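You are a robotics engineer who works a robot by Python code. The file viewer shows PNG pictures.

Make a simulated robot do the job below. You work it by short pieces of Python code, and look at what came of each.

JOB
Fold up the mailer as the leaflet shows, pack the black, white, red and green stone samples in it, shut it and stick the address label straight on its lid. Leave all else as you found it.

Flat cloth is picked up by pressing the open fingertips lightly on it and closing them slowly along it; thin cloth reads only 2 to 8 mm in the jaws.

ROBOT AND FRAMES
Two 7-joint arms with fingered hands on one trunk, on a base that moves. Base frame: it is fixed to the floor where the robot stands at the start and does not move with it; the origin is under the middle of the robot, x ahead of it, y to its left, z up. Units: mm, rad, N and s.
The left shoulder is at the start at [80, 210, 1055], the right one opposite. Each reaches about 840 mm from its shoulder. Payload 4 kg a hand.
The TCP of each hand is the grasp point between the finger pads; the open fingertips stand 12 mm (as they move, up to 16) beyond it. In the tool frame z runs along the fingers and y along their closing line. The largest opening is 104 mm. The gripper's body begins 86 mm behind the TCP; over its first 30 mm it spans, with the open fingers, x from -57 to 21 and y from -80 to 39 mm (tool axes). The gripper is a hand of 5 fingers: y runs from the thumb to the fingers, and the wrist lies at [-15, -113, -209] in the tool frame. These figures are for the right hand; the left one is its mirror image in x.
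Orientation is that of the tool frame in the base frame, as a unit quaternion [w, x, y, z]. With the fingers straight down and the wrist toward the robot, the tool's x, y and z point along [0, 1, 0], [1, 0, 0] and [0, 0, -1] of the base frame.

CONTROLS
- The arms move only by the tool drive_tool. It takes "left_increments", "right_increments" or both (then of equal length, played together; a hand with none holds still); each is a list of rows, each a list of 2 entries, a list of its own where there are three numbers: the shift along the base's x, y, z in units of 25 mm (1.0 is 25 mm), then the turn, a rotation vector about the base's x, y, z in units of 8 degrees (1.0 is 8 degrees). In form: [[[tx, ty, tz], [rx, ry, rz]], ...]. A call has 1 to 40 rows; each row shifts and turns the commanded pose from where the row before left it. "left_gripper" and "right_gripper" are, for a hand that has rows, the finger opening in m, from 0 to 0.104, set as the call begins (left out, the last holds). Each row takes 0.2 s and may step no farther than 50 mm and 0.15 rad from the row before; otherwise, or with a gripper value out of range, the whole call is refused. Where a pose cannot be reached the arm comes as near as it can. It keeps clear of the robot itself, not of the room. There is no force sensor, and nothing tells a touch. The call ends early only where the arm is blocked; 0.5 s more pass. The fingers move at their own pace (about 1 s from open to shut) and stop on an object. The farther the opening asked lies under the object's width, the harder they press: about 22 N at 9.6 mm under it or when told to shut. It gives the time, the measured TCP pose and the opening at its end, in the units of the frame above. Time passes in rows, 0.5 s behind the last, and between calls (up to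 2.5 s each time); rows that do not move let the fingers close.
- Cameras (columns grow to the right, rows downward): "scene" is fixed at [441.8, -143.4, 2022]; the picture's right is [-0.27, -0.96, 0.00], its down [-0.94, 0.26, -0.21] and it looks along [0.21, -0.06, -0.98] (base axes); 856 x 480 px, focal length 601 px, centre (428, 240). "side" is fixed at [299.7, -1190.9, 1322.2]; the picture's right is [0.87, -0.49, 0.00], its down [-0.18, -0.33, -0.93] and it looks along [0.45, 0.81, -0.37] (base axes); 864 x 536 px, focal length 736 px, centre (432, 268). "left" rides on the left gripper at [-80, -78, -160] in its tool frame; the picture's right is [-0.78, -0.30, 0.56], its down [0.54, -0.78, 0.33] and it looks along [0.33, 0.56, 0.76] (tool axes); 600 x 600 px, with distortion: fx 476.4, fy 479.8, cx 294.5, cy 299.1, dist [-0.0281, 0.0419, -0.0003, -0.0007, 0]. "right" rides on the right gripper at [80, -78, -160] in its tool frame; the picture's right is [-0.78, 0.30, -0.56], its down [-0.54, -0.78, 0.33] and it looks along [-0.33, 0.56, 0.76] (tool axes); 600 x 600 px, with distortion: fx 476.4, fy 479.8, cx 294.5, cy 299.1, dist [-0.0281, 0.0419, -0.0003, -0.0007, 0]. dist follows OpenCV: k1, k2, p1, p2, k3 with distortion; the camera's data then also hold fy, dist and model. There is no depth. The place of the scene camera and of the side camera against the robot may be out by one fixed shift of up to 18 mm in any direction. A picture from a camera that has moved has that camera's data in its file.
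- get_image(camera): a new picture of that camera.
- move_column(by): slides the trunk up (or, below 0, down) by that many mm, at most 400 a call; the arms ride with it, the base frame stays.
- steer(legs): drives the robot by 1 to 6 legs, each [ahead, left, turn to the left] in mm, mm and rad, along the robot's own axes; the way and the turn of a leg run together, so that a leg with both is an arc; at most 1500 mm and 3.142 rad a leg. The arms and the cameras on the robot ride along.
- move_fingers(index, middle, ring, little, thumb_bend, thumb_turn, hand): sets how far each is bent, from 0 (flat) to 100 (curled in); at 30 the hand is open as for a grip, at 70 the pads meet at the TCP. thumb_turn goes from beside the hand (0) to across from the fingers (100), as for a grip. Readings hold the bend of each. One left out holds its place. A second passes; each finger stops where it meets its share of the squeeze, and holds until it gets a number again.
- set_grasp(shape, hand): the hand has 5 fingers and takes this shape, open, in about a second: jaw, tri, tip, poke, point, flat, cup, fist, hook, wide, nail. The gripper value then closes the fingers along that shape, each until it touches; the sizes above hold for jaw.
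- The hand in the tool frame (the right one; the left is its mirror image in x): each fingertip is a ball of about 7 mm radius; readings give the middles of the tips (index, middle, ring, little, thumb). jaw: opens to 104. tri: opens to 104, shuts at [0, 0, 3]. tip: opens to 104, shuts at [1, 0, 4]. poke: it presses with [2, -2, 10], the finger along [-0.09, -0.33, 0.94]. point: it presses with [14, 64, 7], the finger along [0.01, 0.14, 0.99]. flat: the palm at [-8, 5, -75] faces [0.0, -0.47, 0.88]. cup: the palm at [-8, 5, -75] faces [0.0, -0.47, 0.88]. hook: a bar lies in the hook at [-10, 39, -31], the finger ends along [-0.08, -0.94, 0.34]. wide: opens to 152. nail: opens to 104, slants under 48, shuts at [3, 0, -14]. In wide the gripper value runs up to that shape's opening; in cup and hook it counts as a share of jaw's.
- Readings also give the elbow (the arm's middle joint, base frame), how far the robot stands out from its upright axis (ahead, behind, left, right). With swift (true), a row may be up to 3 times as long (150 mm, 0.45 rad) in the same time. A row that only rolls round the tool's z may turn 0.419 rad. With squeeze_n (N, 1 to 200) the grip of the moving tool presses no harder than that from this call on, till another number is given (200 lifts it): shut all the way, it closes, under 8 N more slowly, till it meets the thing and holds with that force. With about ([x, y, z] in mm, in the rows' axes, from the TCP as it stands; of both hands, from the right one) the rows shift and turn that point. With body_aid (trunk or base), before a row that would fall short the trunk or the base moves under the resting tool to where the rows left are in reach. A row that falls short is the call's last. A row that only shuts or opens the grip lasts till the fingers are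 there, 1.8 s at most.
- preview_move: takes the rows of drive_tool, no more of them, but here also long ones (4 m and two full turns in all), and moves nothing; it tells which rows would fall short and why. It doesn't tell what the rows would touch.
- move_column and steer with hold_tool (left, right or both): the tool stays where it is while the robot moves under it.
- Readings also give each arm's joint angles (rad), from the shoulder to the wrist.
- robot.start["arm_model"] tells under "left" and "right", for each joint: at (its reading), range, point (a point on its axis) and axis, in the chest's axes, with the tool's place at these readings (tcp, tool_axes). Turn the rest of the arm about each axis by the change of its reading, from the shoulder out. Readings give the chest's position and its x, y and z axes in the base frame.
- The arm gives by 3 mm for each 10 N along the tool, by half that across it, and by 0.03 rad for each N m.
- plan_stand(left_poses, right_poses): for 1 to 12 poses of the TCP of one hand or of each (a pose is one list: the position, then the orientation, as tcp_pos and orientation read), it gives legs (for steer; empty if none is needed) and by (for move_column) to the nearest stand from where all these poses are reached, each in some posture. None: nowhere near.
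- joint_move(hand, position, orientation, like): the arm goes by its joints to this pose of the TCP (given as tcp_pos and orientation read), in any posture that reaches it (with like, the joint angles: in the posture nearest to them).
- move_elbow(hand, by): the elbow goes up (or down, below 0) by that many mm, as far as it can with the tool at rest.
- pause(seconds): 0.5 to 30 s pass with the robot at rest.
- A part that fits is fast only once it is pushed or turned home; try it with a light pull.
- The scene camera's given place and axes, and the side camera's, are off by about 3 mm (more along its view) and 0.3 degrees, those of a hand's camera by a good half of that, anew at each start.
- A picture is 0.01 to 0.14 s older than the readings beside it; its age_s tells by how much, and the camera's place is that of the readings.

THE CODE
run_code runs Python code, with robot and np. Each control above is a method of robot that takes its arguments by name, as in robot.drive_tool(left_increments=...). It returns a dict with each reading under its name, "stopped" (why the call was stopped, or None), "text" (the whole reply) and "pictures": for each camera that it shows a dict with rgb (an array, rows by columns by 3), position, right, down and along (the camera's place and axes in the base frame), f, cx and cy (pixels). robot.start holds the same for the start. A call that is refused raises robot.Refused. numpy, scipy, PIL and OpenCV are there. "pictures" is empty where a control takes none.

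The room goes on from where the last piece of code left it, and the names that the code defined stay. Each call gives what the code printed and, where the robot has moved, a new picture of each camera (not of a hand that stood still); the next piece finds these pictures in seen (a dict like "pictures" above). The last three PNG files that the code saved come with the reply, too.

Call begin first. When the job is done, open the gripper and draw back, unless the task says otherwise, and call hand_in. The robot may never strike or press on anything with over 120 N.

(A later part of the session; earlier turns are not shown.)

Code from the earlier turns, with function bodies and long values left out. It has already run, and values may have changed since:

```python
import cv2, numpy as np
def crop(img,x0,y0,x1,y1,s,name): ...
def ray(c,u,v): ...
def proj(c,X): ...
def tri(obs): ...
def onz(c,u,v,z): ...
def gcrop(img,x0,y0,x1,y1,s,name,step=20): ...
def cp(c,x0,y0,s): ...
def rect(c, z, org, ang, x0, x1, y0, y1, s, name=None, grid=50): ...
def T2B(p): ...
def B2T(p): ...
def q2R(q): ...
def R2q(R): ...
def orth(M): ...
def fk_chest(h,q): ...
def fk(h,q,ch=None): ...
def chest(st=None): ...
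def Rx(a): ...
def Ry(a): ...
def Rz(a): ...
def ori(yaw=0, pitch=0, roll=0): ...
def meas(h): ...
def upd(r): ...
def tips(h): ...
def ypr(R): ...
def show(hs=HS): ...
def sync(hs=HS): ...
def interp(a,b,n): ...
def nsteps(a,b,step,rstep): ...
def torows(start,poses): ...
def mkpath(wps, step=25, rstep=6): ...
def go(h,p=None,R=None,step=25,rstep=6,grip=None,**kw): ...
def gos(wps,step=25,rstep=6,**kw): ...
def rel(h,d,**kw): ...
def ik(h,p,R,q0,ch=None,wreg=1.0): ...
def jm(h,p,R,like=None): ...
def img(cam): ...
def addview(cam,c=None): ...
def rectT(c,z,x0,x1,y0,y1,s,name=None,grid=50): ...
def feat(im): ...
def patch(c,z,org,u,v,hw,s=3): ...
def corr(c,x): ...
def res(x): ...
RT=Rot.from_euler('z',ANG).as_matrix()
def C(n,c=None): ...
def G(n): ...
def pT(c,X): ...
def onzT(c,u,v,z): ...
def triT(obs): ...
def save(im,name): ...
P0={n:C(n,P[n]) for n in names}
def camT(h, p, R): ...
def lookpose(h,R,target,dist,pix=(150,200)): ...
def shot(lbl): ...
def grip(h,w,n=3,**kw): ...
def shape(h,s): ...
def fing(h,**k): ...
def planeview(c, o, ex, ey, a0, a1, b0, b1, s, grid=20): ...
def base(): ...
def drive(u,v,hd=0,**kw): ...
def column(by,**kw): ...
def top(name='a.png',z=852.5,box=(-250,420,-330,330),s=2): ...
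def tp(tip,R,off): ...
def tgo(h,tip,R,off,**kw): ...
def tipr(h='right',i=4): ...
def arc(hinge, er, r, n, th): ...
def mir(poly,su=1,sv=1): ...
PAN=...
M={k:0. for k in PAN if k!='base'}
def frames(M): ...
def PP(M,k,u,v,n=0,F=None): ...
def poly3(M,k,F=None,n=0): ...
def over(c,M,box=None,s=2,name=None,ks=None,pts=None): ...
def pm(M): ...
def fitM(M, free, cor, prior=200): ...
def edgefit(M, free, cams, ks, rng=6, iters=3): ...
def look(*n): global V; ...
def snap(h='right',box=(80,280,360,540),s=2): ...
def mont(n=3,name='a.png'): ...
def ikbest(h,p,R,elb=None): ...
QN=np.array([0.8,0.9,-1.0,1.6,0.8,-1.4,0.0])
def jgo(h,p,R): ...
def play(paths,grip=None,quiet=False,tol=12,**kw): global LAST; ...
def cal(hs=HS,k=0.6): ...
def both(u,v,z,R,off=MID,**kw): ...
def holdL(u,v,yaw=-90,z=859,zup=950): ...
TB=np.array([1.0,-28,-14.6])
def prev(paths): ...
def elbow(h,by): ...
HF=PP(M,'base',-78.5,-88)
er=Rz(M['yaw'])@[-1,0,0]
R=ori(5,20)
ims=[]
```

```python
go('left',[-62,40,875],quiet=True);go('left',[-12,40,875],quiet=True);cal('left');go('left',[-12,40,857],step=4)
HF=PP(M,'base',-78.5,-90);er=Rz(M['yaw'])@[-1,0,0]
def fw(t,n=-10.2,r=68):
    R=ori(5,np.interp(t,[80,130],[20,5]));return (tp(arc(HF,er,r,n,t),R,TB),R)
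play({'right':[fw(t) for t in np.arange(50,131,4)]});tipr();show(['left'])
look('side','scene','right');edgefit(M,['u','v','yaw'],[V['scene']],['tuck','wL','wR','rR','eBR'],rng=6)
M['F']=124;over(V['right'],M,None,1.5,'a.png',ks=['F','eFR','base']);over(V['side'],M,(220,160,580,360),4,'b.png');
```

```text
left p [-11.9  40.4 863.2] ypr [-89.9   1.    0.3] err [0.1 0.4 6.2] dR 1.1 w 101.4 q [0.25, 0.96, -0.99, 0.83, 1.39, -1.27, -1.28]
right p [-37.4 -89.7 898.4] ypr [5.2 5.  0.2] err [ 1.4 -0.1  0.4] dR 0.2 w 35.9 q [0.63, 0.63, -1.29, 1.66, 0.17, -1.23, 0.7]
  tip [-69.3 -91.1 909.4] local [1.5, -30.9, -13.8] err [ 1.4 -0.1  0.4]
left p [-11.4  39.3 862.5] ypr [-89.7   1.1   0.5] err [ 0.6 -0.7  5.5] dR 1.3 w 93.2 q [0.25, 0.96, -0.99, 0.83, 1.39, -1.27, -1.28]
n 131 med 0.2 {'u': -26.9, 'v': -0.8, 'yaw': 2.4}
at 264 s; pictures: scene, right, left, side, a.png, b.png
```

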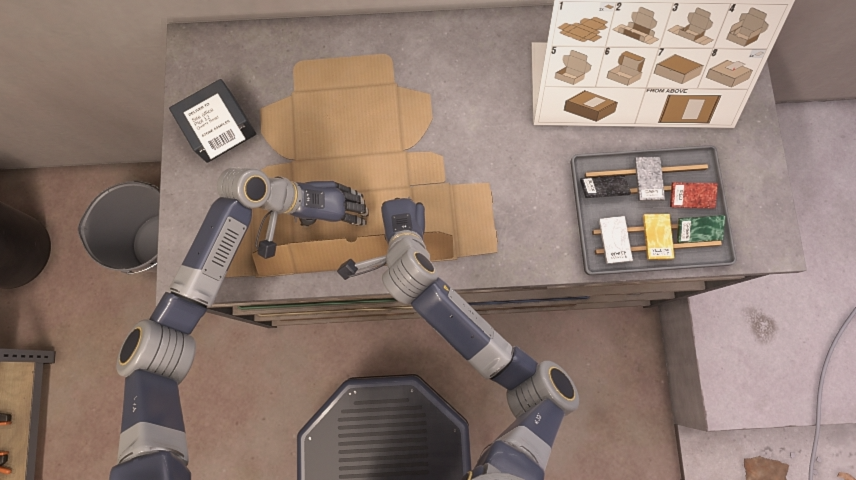

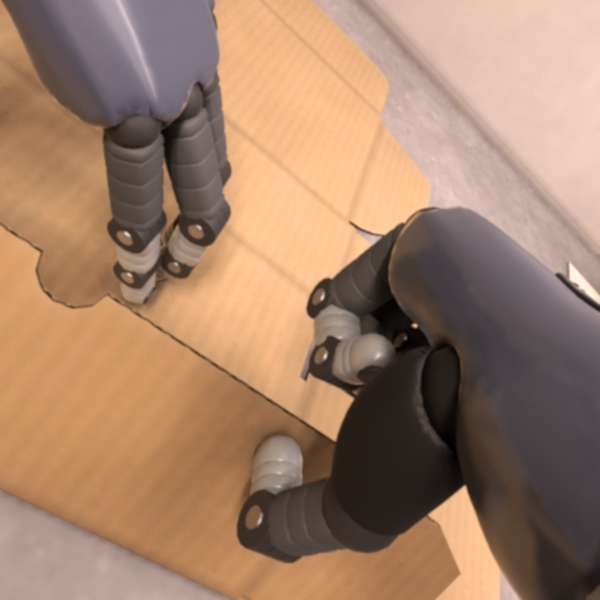

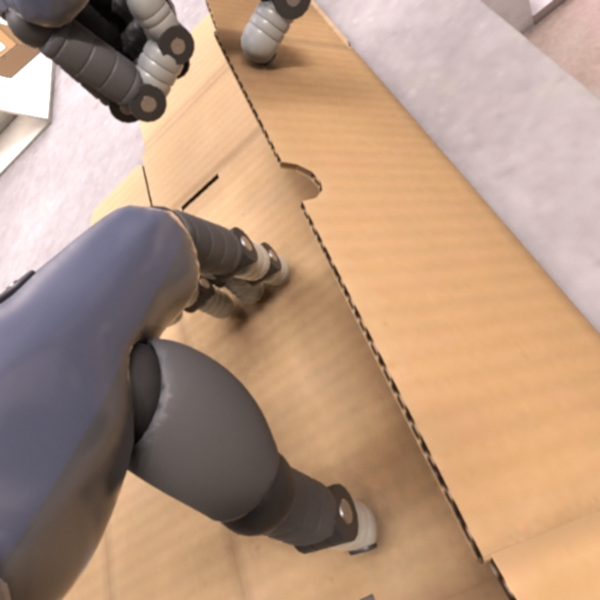

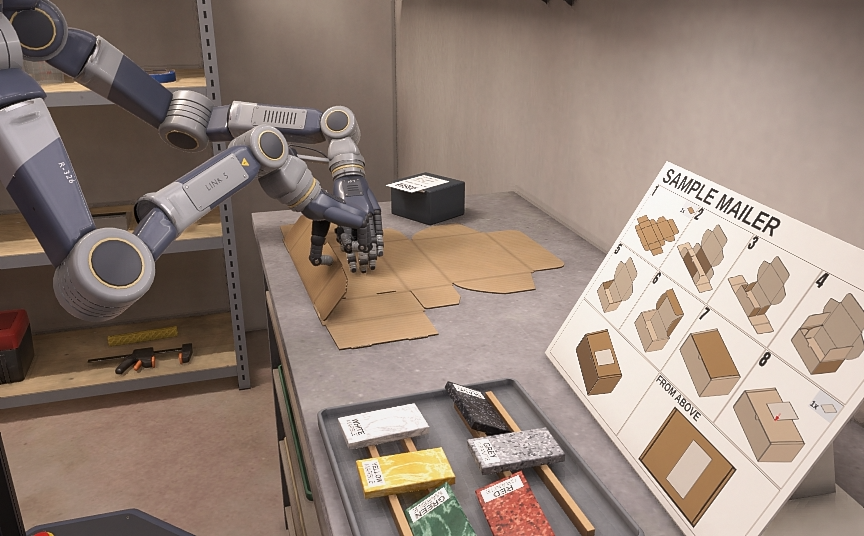

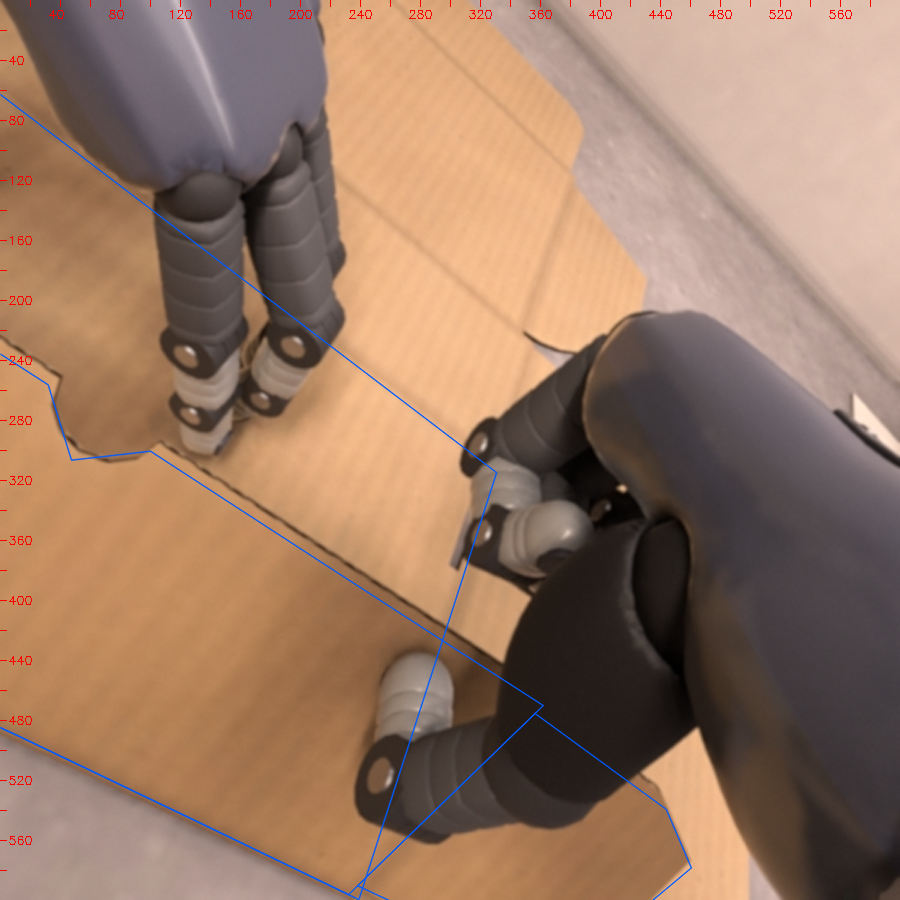

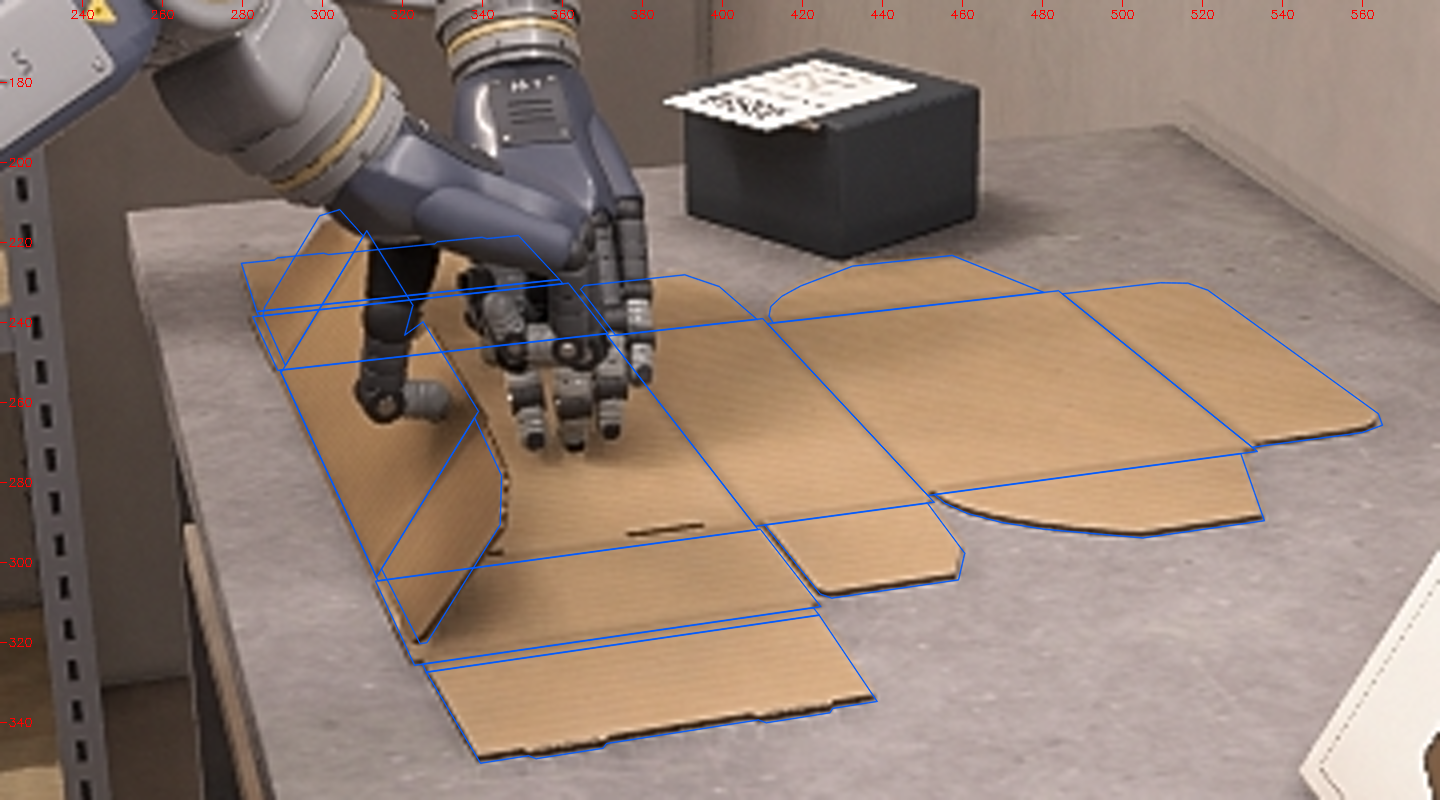

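```python
from scipy.ndimage import map_coordinates as mc
def edgescore(M,ks,cams):
    F=frames(M);tot=0
    for c in cams:
        if 'g' not in c: c['g']=cv2.GaussianBlur(np.log(c['rgb'].astype(np.float32)+15),(0,0),0.8)
        g=c['g'];H,W=g.shape[:2]
        for k in ks:
            X=poly3(M,k,F);n=len(X)
            A=[];Bn=[]
            for i in range(n-1):
                L=np.linalg.norm(X[i+1]-X[i]);t=np.linspace(0,1,max(2,int(L/3)),endpoint=False)[:,None]
                A.append(X[i]+(X[i+1]-X[i])*t);Bn.append(np.repeat([(X[i+1]-X[i])/L],len(t),0))
            A=np.vstack(A);Bn=np.vstack(Bn);w=T2B(A)-c['position'];ok=w@c['along']>0.6*np.linalg.norm(w,axis=1)
            p=pT(c,A);d=pT(c,A+Bn)-p;l=np.linalg.norm(d,axis=1);d/=l[:,None]+1e-9;nr=np.c_[-d[:,1],d[:,0]]
            ok&=(p[:,0]>3)&(p[:,0]<W-4)&(p[:,1]>3)&(p[:,1]<H-4)
            if not ok.any(): continue
            p=p[ok];nr=nr[ok];sc=np.clip(np.median(l[ok])*1.3,1.2,4)
            val=lambda q:np.stack([mc(g[...,j],[q[:,1],q[:,0]],order=1) for j in range(3)],1)
            a,b,m=val(p+sc*nr),val(p-sc*nr),val(p)
            e=np.linalg.norm(a-b,axis=1)+np.maximum(0,(np.minimum(a,b)-m).mean(1))*3
            tot+=np.minimum(e,0.35).sum()
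    return tot
def scan(key,ks,lo,hi,cams=None,step=1.,setit=True):
    cams=[V[c] for c in (cams or V)];xs=np.arange(lo,hi+.01,step);s=np.array([edgescore({**M,key:x},ks,cams) for x in xs])
    pk=[i for i in range(len(s)) if (i==0 or s[i]>=s[i-1]) and (i==len(s)-1 or s[i]>=s[i+1])];pk=sorted(pk,key=lambda i:-s[i])[:3]
    print(key,[(float(xs[i]),round(float(s[i]-np.median(s)),1)) for i in pk])
    if setit: M[key]=float(xs[pk[0]])
look();scan('F',['F','eFR','eFL'],100,150)
play({'right':[fw(t,-13,72) for t in np.arange(125,79,-5)]},quiet=True)
look();scan('F',['F','eFR','eFL'],60,120)
over(V['right'],M,None,1.5,'a.png',ks=['F','eFR','base']);over(V['side'],M,(220,160,580,360),4,'b.png');
```

```text
F [(128.0, 83.0), (108.0, 3.9), (113.0, -0.9)]
F [(97.0, 47.4), (77.0, 18.6), (69.0, 17.2)]
at 270 s; pictures: scene, right, side, a.png, b.png
```

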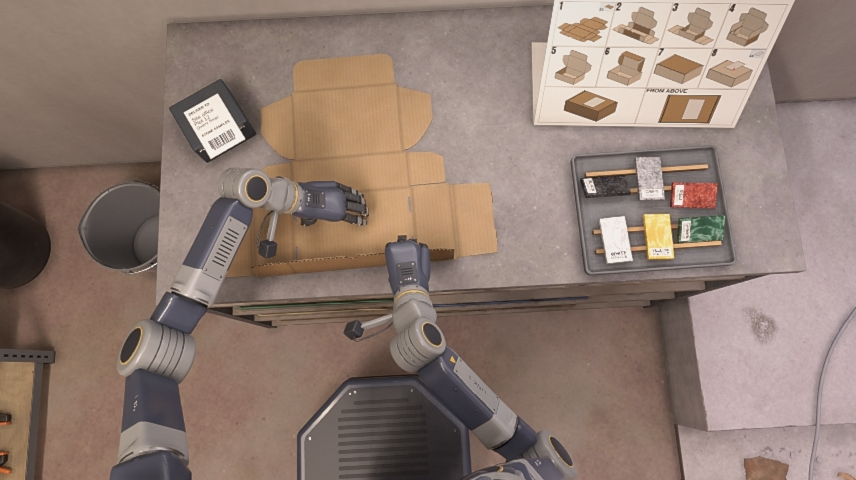

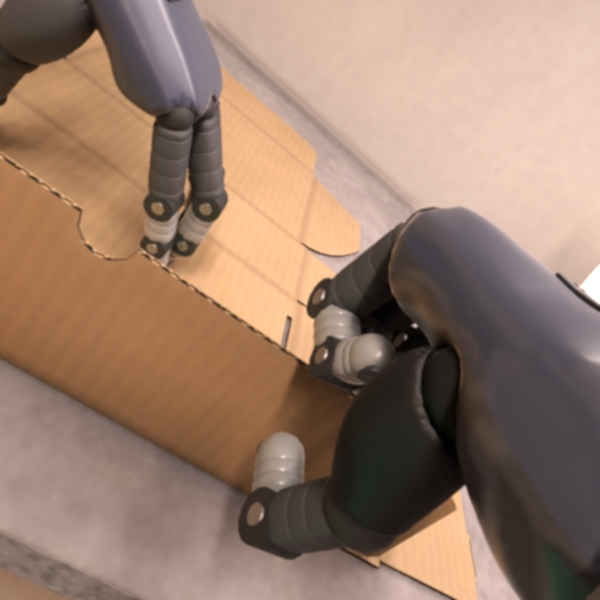

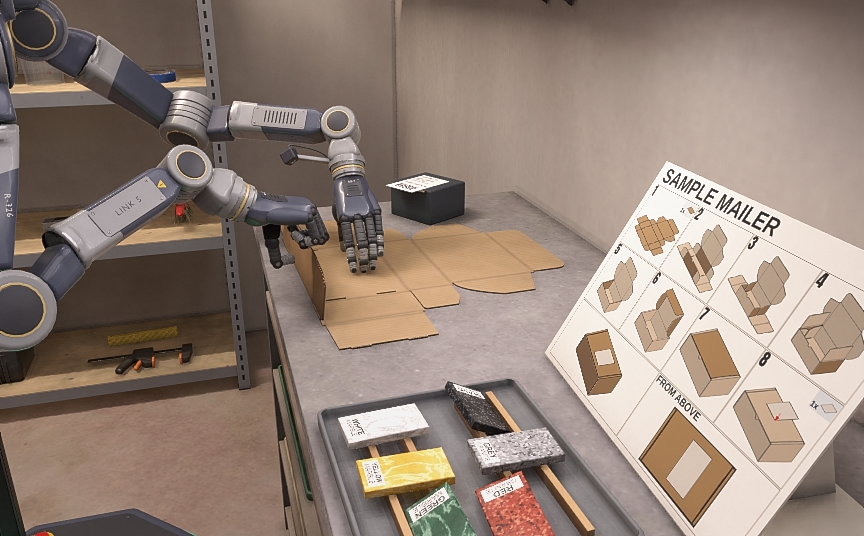

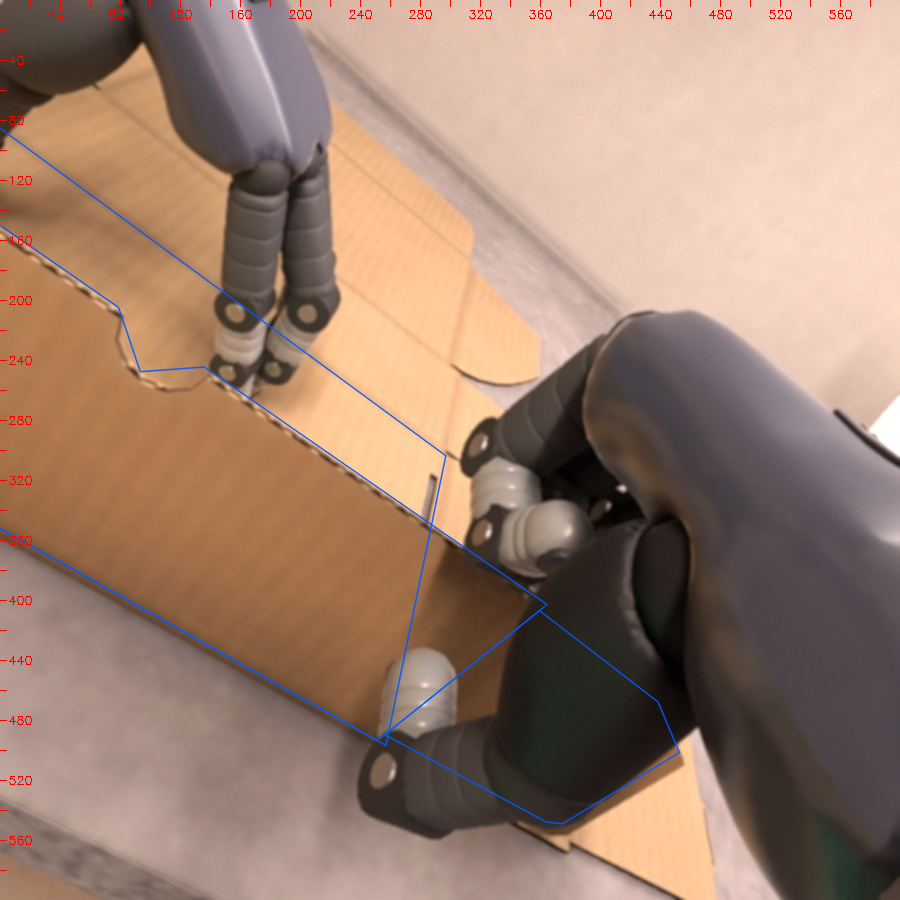

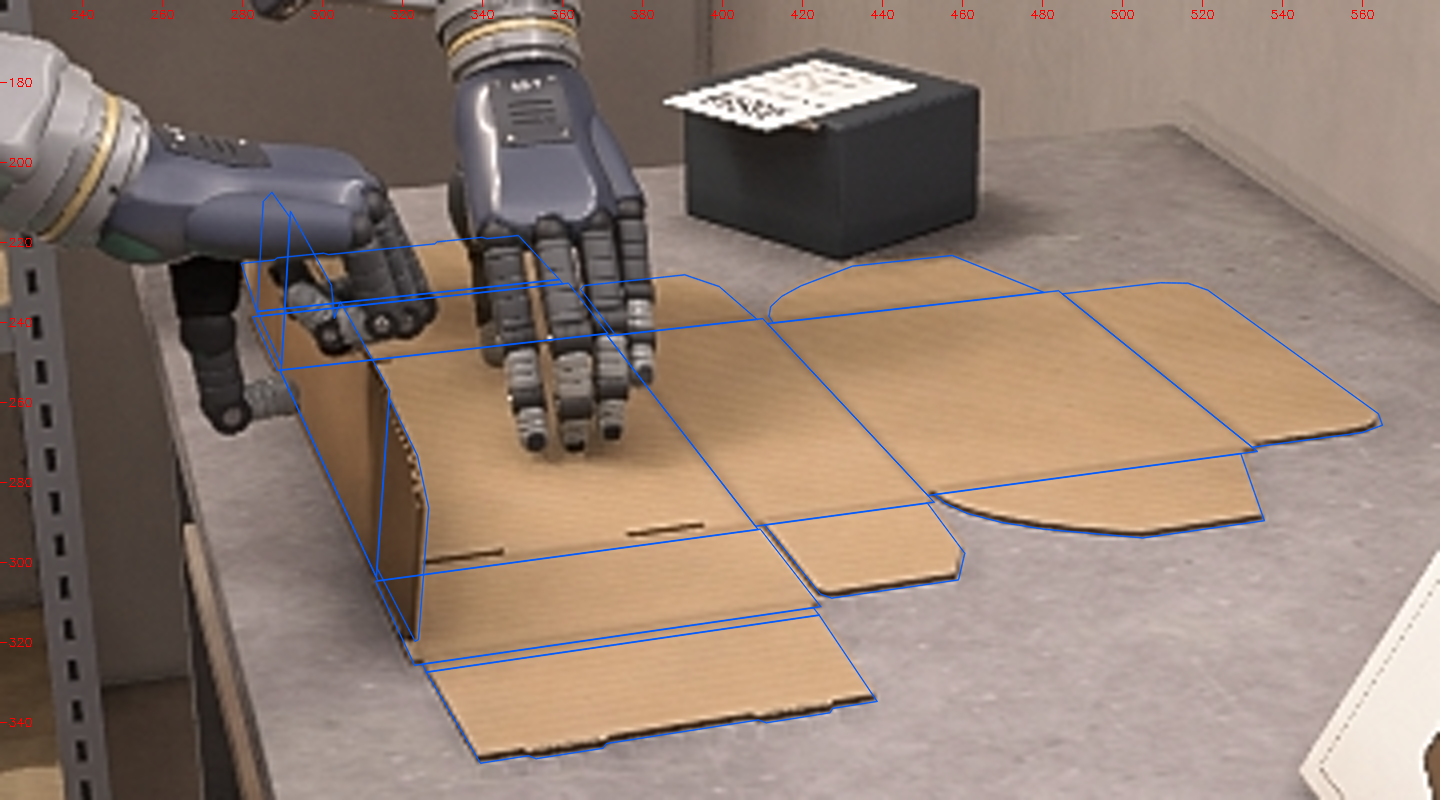

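```python
rel('right',[-5,0,60],quiet=True);go('right',[-90,-240,1010],ori(30))
KN=np.array([[7,33,-80],[-11,35,-81],[-29,32,-80],[-45,26,-78.]]);FL=np.array([[48,25,16],[50,26,16],[47,25,16],[37,20,14.]])
def finger(i,tip):
    k=KN[i];d=np.array(tip,float)-k;L=FL[i];D=np.hypot(d[1],d[2]);bs=np.radians(np.arange(0,110,1.))
    e=L[0]+L[1]*np.exp(-1j*bs)+L[2]*np.exp(-2j*bs);j=np.argmin(abs(abs(e)-D));b=bs[j]
    a=np.arctan2(d[1],d[2])-np.angle(e[j]);p1=L[0]*np.exp(1j*a);p2=p1+L[1]*np.exp(1j*(a-b))
    return [k,k+[d[0]*.5,p1.imag,p1.real],k+[d[0]*.8,p2.imag,p2.real],np.array(tip,float)]
THB={'open':([3,-40,-50],[1,-52,-17],[0,-59,2]),'shut':([3,-24,-48],[1,-13,-15],[0,-8,2]),'nail':([3,-42,-52],[1,-49,-19],[1,-28,-14.6]),
 'poke':([5,-40,-50],[8,-14,-20],[11,1,-37]),'point':([12,-10,-52],[17,19,-23],[18,33,-26]),'flat':([25,5,-70],[35,40,-55],[40,58,-46])}
CURL=[[6,-6,-57],[-8.4,-3,-47],[-25,-7,-55],[-37,-8,-62]]
def jawtips(w):
    y=7+w/2;return [[6,y,4],[-11,y,4],[-27.5,y+1,0],[-42.5,y+1,-15]]
def jawthumb(w): return tuple(np.array(a)+(np.array(b)-np.array(a))*w/104 for a,b in zip(THB['shut'],THB['open']))
def handmodel(ft,th):
    S=[];N=[]
    def cap(a,b,r0,r1,nm):
        a=np.array(a,float);b=np.array(b,float);n=max(2,int(np.linalg.norm(b-a)/(0.8*min(r0,r1)))+1)
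        for t in np.linspace(0,1,n): S.append(np.r_[a+(b-a)*t,r0+(r1-r0)*t]);N.append(nm)
    for i in range(4):
        J=finger(i,ft[i]);cap(J[0],J[1],9,8.5,'f%dp'%i);cap(J[1],J[2],8,7.5,'f%dm'%i);cap(J[2],J[3],7.5,7.3,'f%dd'%i)
    th=THB[th] if isinstance(th,str) else th
    cap([4,-26,-88],th[0],15,12,'tb');cap(th[0],th[1],10,9,'tm');cap(th[1],th[2],9,8.5,'td')
    for x in (8,-8,-24,-41): cap([x,22,-84],[x*.7-5,-45,-118],14,17,'palm')
    cap([-15,-58,-133],[-15,-85,-170],34,38,'flange');cap([-15,-113,-209],[-15,-114,-210],56,56,'wrist')
    cap([15,-72,-152],[80,-80,-163],9,9,'brk');cap([82,-84,-168],[83,-85,-169],24,24,'cam')
    return np.array(S),np.array(N)
HM={'jaw':handmodel(jawtips(104),'open'),'shut':handmodel(jawtips(0),'shut'),'thumb':handmodel(CURL,'nail'),
 'poke':handmodel([[2,2,4]]+CURL[1:],'poke'),'point':handmodel([[14,63.5,1]]+CURL[1:],'point'),
 'flat':handmodel([[12,98,-21],[-11,104,-18],[-32,96,-20],[-55,72,-32]],'flat')}
def jawm(w): return handmodel(jawtips(w),jawthumb(w))
def hsph(h,hm,p,R):
    S,N=HM[hm] if isinstance(hm,str) else hm;X=S[:,:3]*([1,1,1] if h=='right' else [-1,1,1])
    return p+X@R.T,S[:,3],N
def dpoly(Q,poly):
    a=np.array(poly,float);b=np.roll(a,-1,0);e=b-a;w=Q[:,None,:2]-a[None];t=np.clip((w*e).sum(2)/(e*e).sum(1),0,1)
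    d=np.linalg.norm(w-t[...,None]*e,axis=2).min(1)
    y=Q[:,1][:,None];cr=((a[:,1]>y)!=(b[:,1]>y))&(Q[:,0][:,None]<a[:,0]+(y-a[:,1])*e[:,0]/(e[:,1]+1e-12))
    d[cr.sum(1)%2==1]=0;return np.hypot(d,Q[:,2])
def dbox(X,c,hs,Rb=np.eye(3)):
    q=abs((X-c)@Rb)-hs;return np.linalg.norm(np.maximum(q,0),axis=1)+np.minimum(q.max(1),0)
LF=[triT([(P0['scene'],*a),(P0['side'],*b)])[0] for a,b in [((534,124.5),(545,352))]];print(LF)
LF0=onzT(P0['scene'],534,124.5,851);LF1=onzT(P0['scene'],735,127.5,851);print(LF0,LF1)
print(triT([(P0['scene'],561,11),(P0['side'],659,184)]),onzT(P0['scene'],532,42,851))
```

```text
right p [ -87.7 -239.7 1011.8] ypr [30.1  0.1  0.3] err [2.3 0.3 1.8] dR 0.3 w 34.7 q [1.11, 0.91, -1.12, 1.83, 1.03, -1.44, -0.11]
[array([ 177.1, -384.6,  859.3])]
[ 180.  -386.2  851. ] [ 152.7 -808.9  851. ]
(array([ 301.5, -406.4, 1088. ]), [8.1, 8.1]) [ 371.1 -398.3  851. ]
at 276 s; pictures: scene, right, side
```

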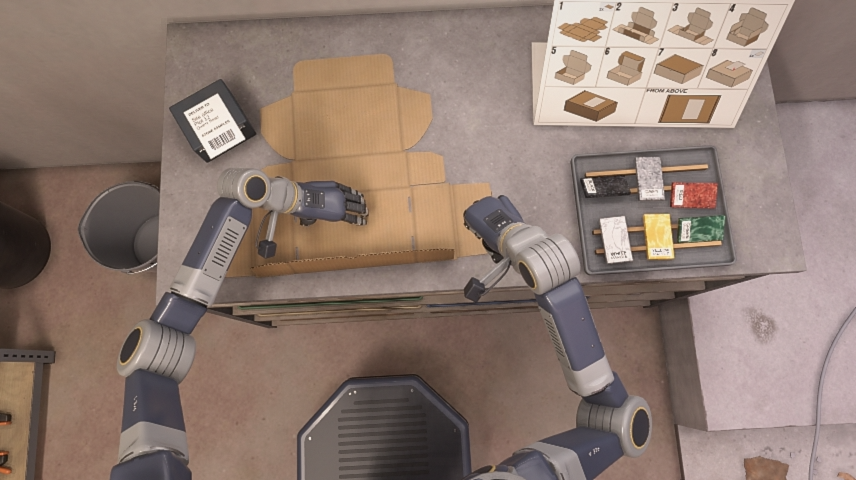

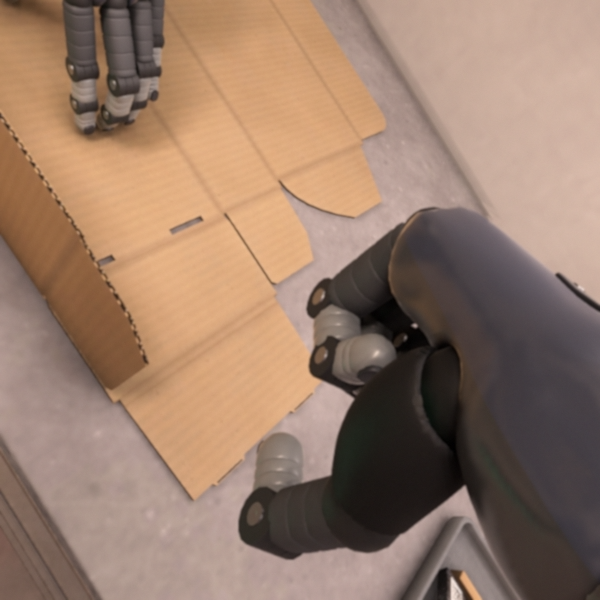

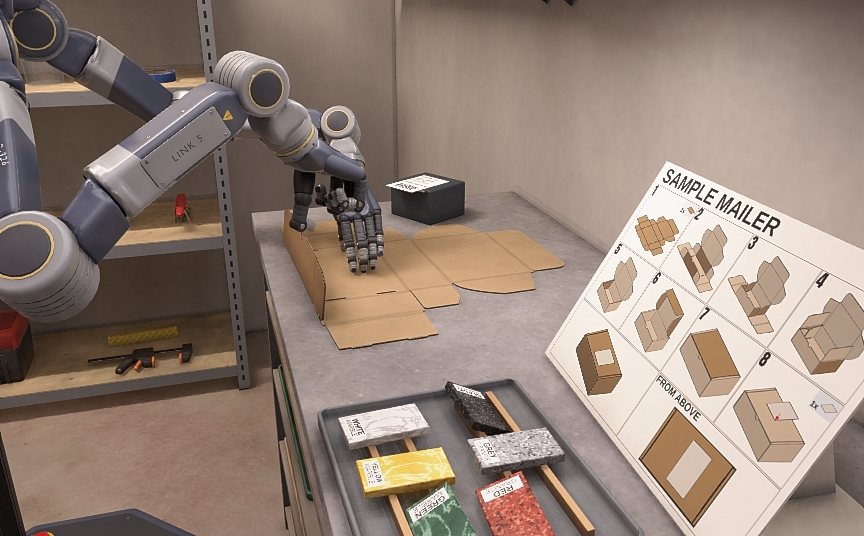

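```python
DISP=(np.array([211.,283,887]),np.array([60,58,38.]),Rz(30))
LBL=(np.array([179.,261.5,924.5]),np.array([58,38,1.]),Rz(30))
LEAF=(np.array([262+20,-600,980.]),np.array([24,222,170.]),Rz(-3.7)@Ry(30.5))
LEAFB=(np.array([265,-600,855.]),np.array([100,215,6.]),Rz(-3.7))
TRAY=(np.array([-15,-607,862.]),np.array([128,155,22.]),np.eye(3))
TABLE=(np.array([147,-252,825.]),np.array([308,648,25.]),np.eye(3))
WALL=(np.array([505,0,1000.]),np.array([50,2000,1000.]),np.eye(3))
OBS={'disp':DISP,'label':LBL,'leaf':LEAF,'leafb':LEAFB,'tray':TRAY,'table':TABLE,'wall':WALL}
def clr(X,r,N,M,skip=(),F=None):
    out={};F=F or frames(M)
    def put(k,d):
        d=d-r
        for pk,pre in skip:
            if pk==k or pk=='*': d=np.where(np.char.startswith(N,pre),999,d)
        j=np.argmin(d);out[k]=(float(d[j]),str(N[j]))
    for k in PAN:
        R,t=F[k];put(k,dpoly((X-t)@R,PAN[k][3])-1.5)
    for k,o in OBS.items(): put(k,dbox(X,*o))
    return out
def armsph(h,q,ch=None):
    pts=B2T(fk(h,q,ch)[2]);e,w,s=pts[3],pts[5],pts[1]
    X=np.vstack([np.linspace(e,w,8),np.linspace(s,e,7)]);return X,np.r_[62,50,48,48,48,48,48,50,np.full(7,58.)],np.array(['fore']*8+['upper']*7)
def chT(u,v,hd,z): return T2B([u,v,z]),RT@Rz(hd)
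def rep(o,lim=15): return ' '.join('%s/%s:%.0f'%(k,n,d) for k,(d,n) in sorted(o.items(),key=lambda a:a[1][0]) if d<lim)
def check(h,hm,p,R,m=None,ch=None,qs=None,other=None,lim=15,skip=(),pr=True):
    m=m or M;q,e=ik(h,p,R,QN if qs is None else qs,ch,wreg=2.0)
    X,r,N=hsph(h,hm,p,R);Xa,ra,Na=armsph(h,q,ch);X=np.vstack([X,Xa]);r=np.r_[r,ra];N=np.r_[N,Na]
    o=clr(X,r,N,m,skip)
    if other is not None:
        D=np.linalg.norm(X[:,None]-other[0][None],axis=2)-r[:,None]-other[1][None];i,j=np.unravel_index(D.argmin(),D.shape);o['OTHER']=(D[i,j],N[i]+'-'+other[2][j])
    if pr: print(h,np.round(p),'ik %.0f'%e,np.round(q,1).tolist(),rep(o,lim))
    return (X,r,N),q
def draw(m,bodies,name='a.png',s=1.1):
    F=frames(m);views=[((1,-1),(0,-1),(-450,450),(-330,400)),((0,1),(2,-1),(-330,400),(800,1230)),((1,-1),(2,-1),(-450,450),(800,1230))];o=[]
    for (ia,sa),(ib,sb),ra,rb in views:
        im=np.full((int((rb[1]-rb[0])*s),int((ra[1]-ra[0])*s),3),255,np.uint8)
        f=lambda X:np.stack([((X[:,ia]-ra[0]) if sa>0 else (ra[1]-X[:,ia]))*s,(rb[1]-X[:,ib])*s],1).astype(np.int32)
        for (X,r,N),col in zip(bodies,[(90,90,220),(60,170,60),(200,120,200),(100,200,200)]*3):
            for p,rr in zip(f(X),r): cv2.circle(im,tuple(int(a) for a in p),int(rr*s),col,1)
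        for k in PAN: cv2.polylines(im,[f(poly3(m,k,F))],True,(190,100,0),2)
        for c,hs,Rb in OBS.values():
            Cn=np.array([[a,b,cc] for a in(-1,1) for b in(-1,1) for cc in(-1,1)])*hs@Rb.T+c
            cv2.polylines(im,[cv2.convexHull(f(Cn))],True,(120,120,120),1)
        o.append(im)
    W=max(o[1].shape[1],o[2].shape[1]);rt=np.vstack([np.pad(a,((0,0),(0,W-a.shape[1]),(0,0)),constant_values=230) for a in o[1:]])
    H=max(rt.shape[0],o[0].shape[0]);save(np.hstack([np.pad(a,((0,H-a.shape[0]),(0,0),(0,0)),constant_values=230) for a in (o[0],rt)]),name)
def frm(z,y):
    z=np.array(z,float);z/=np.linalg.norm(z);y=np.array(y,float);y=y-z*(y@z);y/=np.linalg.norm(y);return np.stack([np.cross(y,z),y,z],1)
M['F']=96
CH=chT(-505,-20,12,1240)
m=dict(M);m['z']+=45
bl,_=check('left',jawm(10),PP(m,'F',-140,30),ori(2.4,-6),m,CH)
for yaw in (60,75,90):
  for uf in (215,245):
    d=Rz(yaw)@[1,0,0];R=frm(d+[0,0,-.12],[0,0,-1]);hm=jawm(52);tip=PP(M,'base',uf,-135);tip[2]=862
    br,q=check('right',hm,tp(tip,R,[-11,33,4]),R,m,CH,qs=np.array([.5,1,-1,1,1.4,-1.4,1.5]),other=bl)
draw(m,[bl,br])
```

```text
left [-100.   26.  958.] ik 0 [0.1, 0.8, -1.1, 1.8, 0.3, -1.8, 1.0] F/td:3
right [ 203. -132.  895.] ik 0 [0.7, 0.9, -0.9, 0.9, 1.3, -1.1, 2.0] eBR/palm:-12 table/f1p:-9
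right [ 233. -131.  895.] ik 0 [0.6, 1.0, -0.8, 0.7, 1.4, -1.1, 1.9] table/f1p:-9 eBR/palm:14
right [ 204. -130.  895.] ik 0 [0.6, 1.0, -0.8, 0.5, 1.5, -1.3, 1.6] table/f1p:-9 eBR/palm:12
right [ 234. -128.  895.] ik 2 [0.4, 1.2, -0.8, 0.0, 1.6, -1.3, 1.4] table/f1p:-9
right [ 204. -127.  895.] ik 17 [0.4, 1.2, -0.8, 0.0, 1.6, -1.4, 1.2] table/f1p:-9
right [ 234. -126.  895.] ik 39 [0.4, 1.2, -0.8, 0.0, 1.6, -1.4, 1.3] table/f1p:-9
at 276 s; pictures: a.png
```

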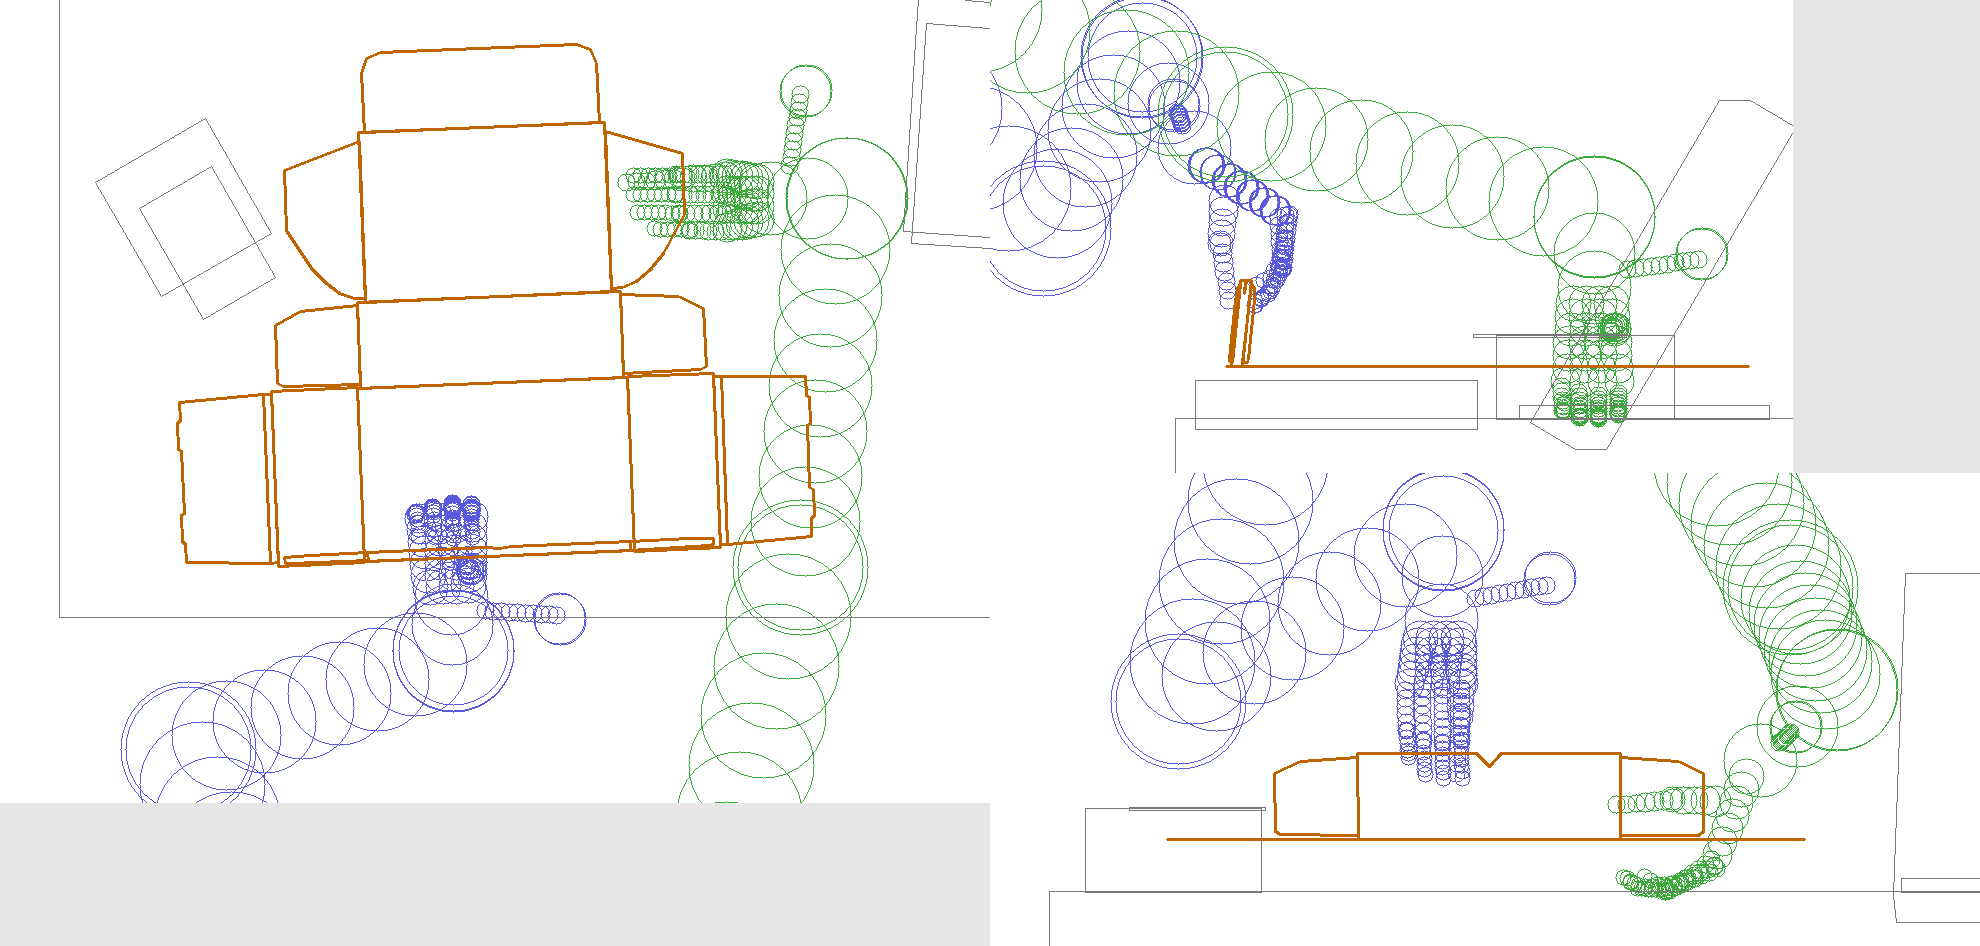

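```python
go('left',[-12,40,872],quiet=True)
Rl=ori(-87.6,0,-14)
go('left',[-50,0,872],Rl,quiet=True);cal('left')
go('left',[-85,0,869],step=10,quiet=True);print(tips('left'))
go('left',[-192,0,869],step=8);print(tips('left'))
look('scene','side','left');M['u']=-128;M['v']=0;M['yaw']=0
edgefit(M,['u','v','yaw'],[V['scene']],['tuck','wL','wR','eBL','eBR'],rng=10,iters=4);over(V['scene'],M,(190,60,520,360),3,'b.png');
```

```text
[[-90.8 -59.8 868.5]
 [-74.4 -57.9 863.8]
 [-58.  -59.1 862.7]
 [-38.5 -56.7 877.8]
 [-90.4  58.4 867.6]]
left p [-194.3    0.6  869.3] ypr [-87.5   0.3 -13.8] err [-2.3  0.6  0.3] dR 0.3 w 98.6 q [0.52, 0.64, -1.19, 1.48, 1.22, -1.42, -0.75]
[[-198.6  -58.8  868.2]
 [-182.1  -56.9  863.5]
 [-165.7  -58.   862.4]
 [-146.2  -55.6  877.5]
 [-198.1   59.5  867.3]]
n 117 med 0.18 {'u': -125.6, 'v': -2.8, 'yaw': 0.0}
at 284 s; pictures: scene, left, side, b.png
```

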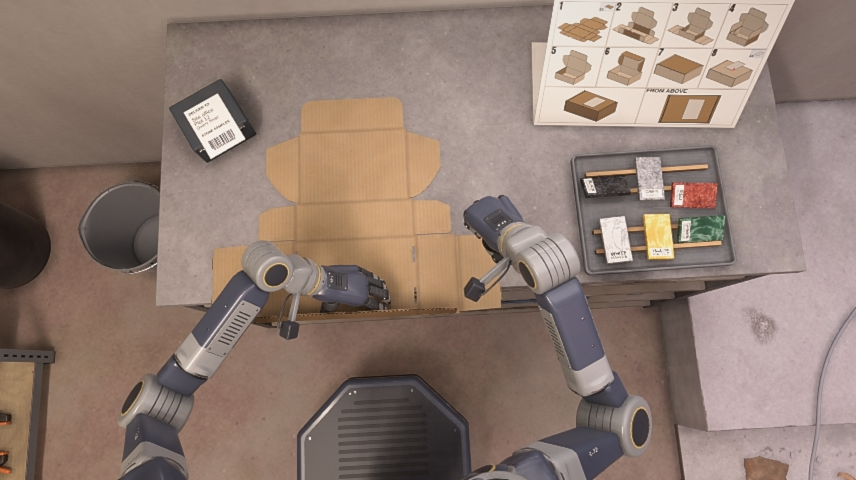

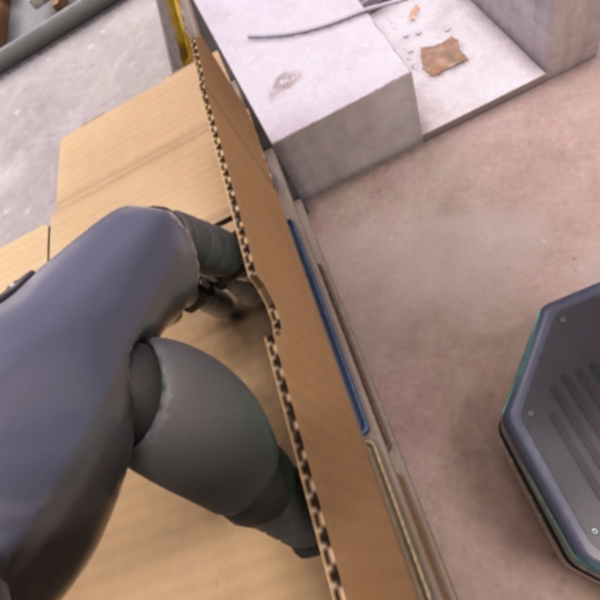

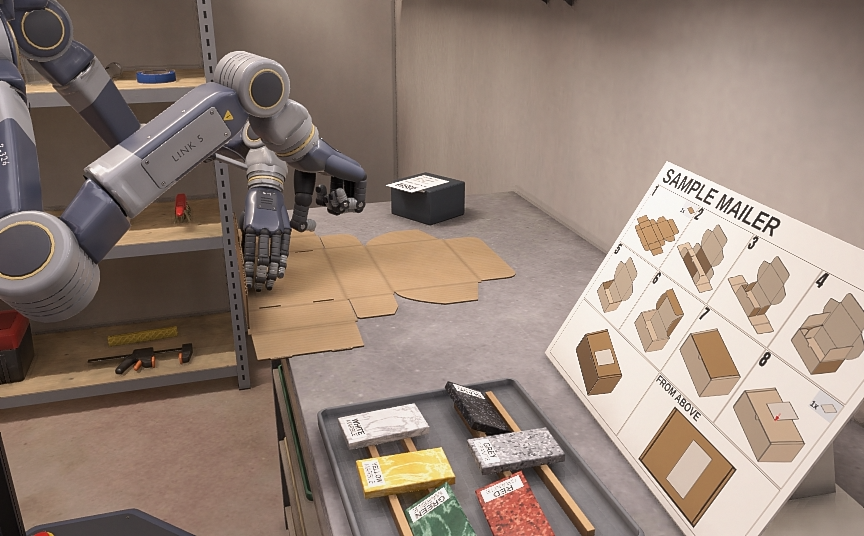

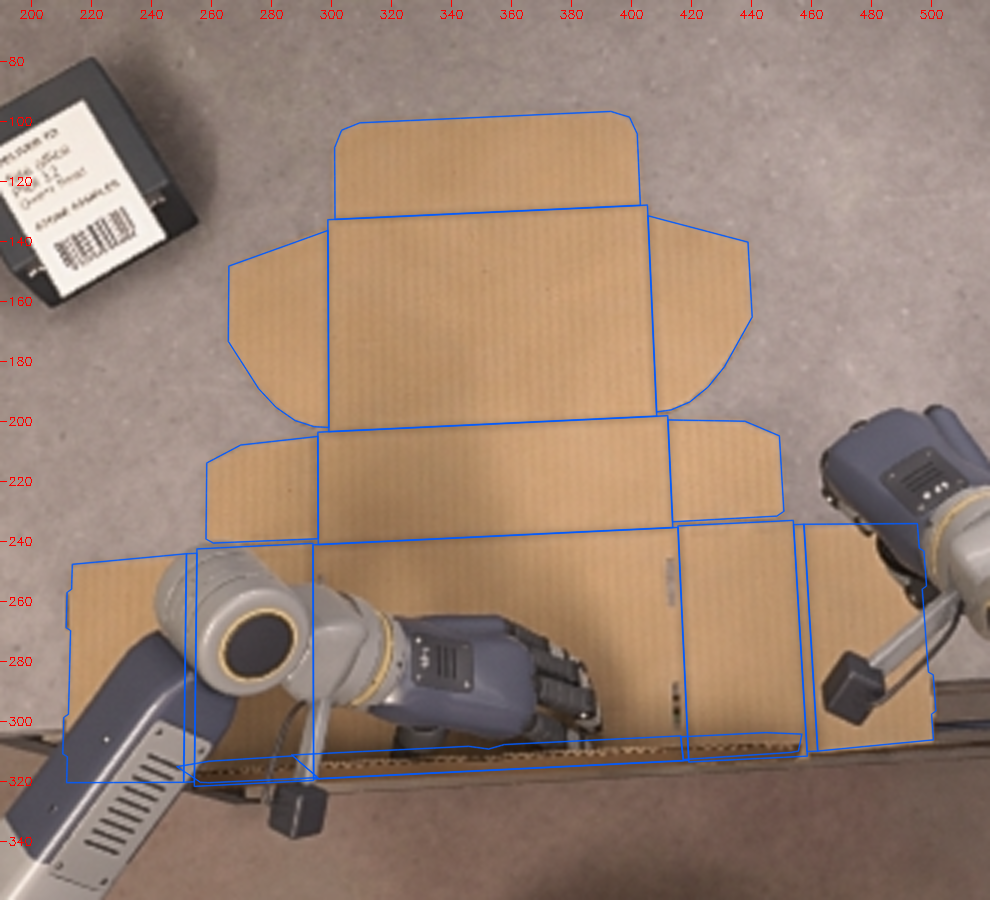

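```python
go('left',[-170,0,873],ori(-90),quiet=True,step=10);go('left',[-165,0,975],quiet=True)
look();scan('F',['F','eFR','eFL'],70,110)
CH=chT(-535,-10,5,1257)
m=dict(M)
def tilt(M,a):
    m=dict(M);piv=np.array([-161,0,850.]);c=piv+Ry(-a)@(np.array([M['u'],M['v'],M['z']])-piv);m['u'],m['v'],m['z']=c;m['tu']=-a;return m
m=tilt(M,13);m['B']=-4;m['lid']=-2
bl,_=check('left','jaw',np.array([-186,0,858.]),ori(-90,0,10),m,CH)
for yaw in (75,90):
  for uf in (215,245):
    d=Rz(yaw)@[1,0,0];R=frm(d+[0,0,-.15],[0,0,-1]);hm=jawm(60);tip=PP(M,'base',uf,-122);tip[2]=874
    br,q=check('right',hm,tp(tip,R,[-11,37,4]),R,m,CH,qs=np.array([.5,1,-1,1,1.4,-1.4,1.5]),other=bl)
draw(m,[bl,br])
```

```text
F [(80.0, 43.6), (78.0, 41.7), (76.0, 36.8)]
left [-186.    0.  858.] ik 0 [0.8, 0.6, -1.7, 1.8, 0.9, -1.1, -0.8] base/f1d:-1 table/f2d:5 F/f0d:7
right [ 100. -126.  911.] ik 0 [0.7, 0.9, -0.9, 0.9, 1.4, -1.3, 1.8] table/f1p:6 wR/f3d:8 eBR/f3p:10 lid/f2d:14
right [ 130. -126.  911.] ik 0 [0.5, 1.0, -0.9, 0.7, 1.5, -1.3, 1.7] wR/f3p:4 table/f1p:6
right [ 100. -123.  911.] ik 0 [0.5, 1.0, -0.9, 0.5, 1.5, -1.4, 1.4] table/f1p:6 wR/f0p:8
right [ 130. -123.  911.] ik 0 [0.3, 1.2, -0.8, 0.0, 1.6, -1.4, 1.2] wR/f3p:6 table/f1p:6
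at 287 s; pictures: scene, left, side, a.png
```

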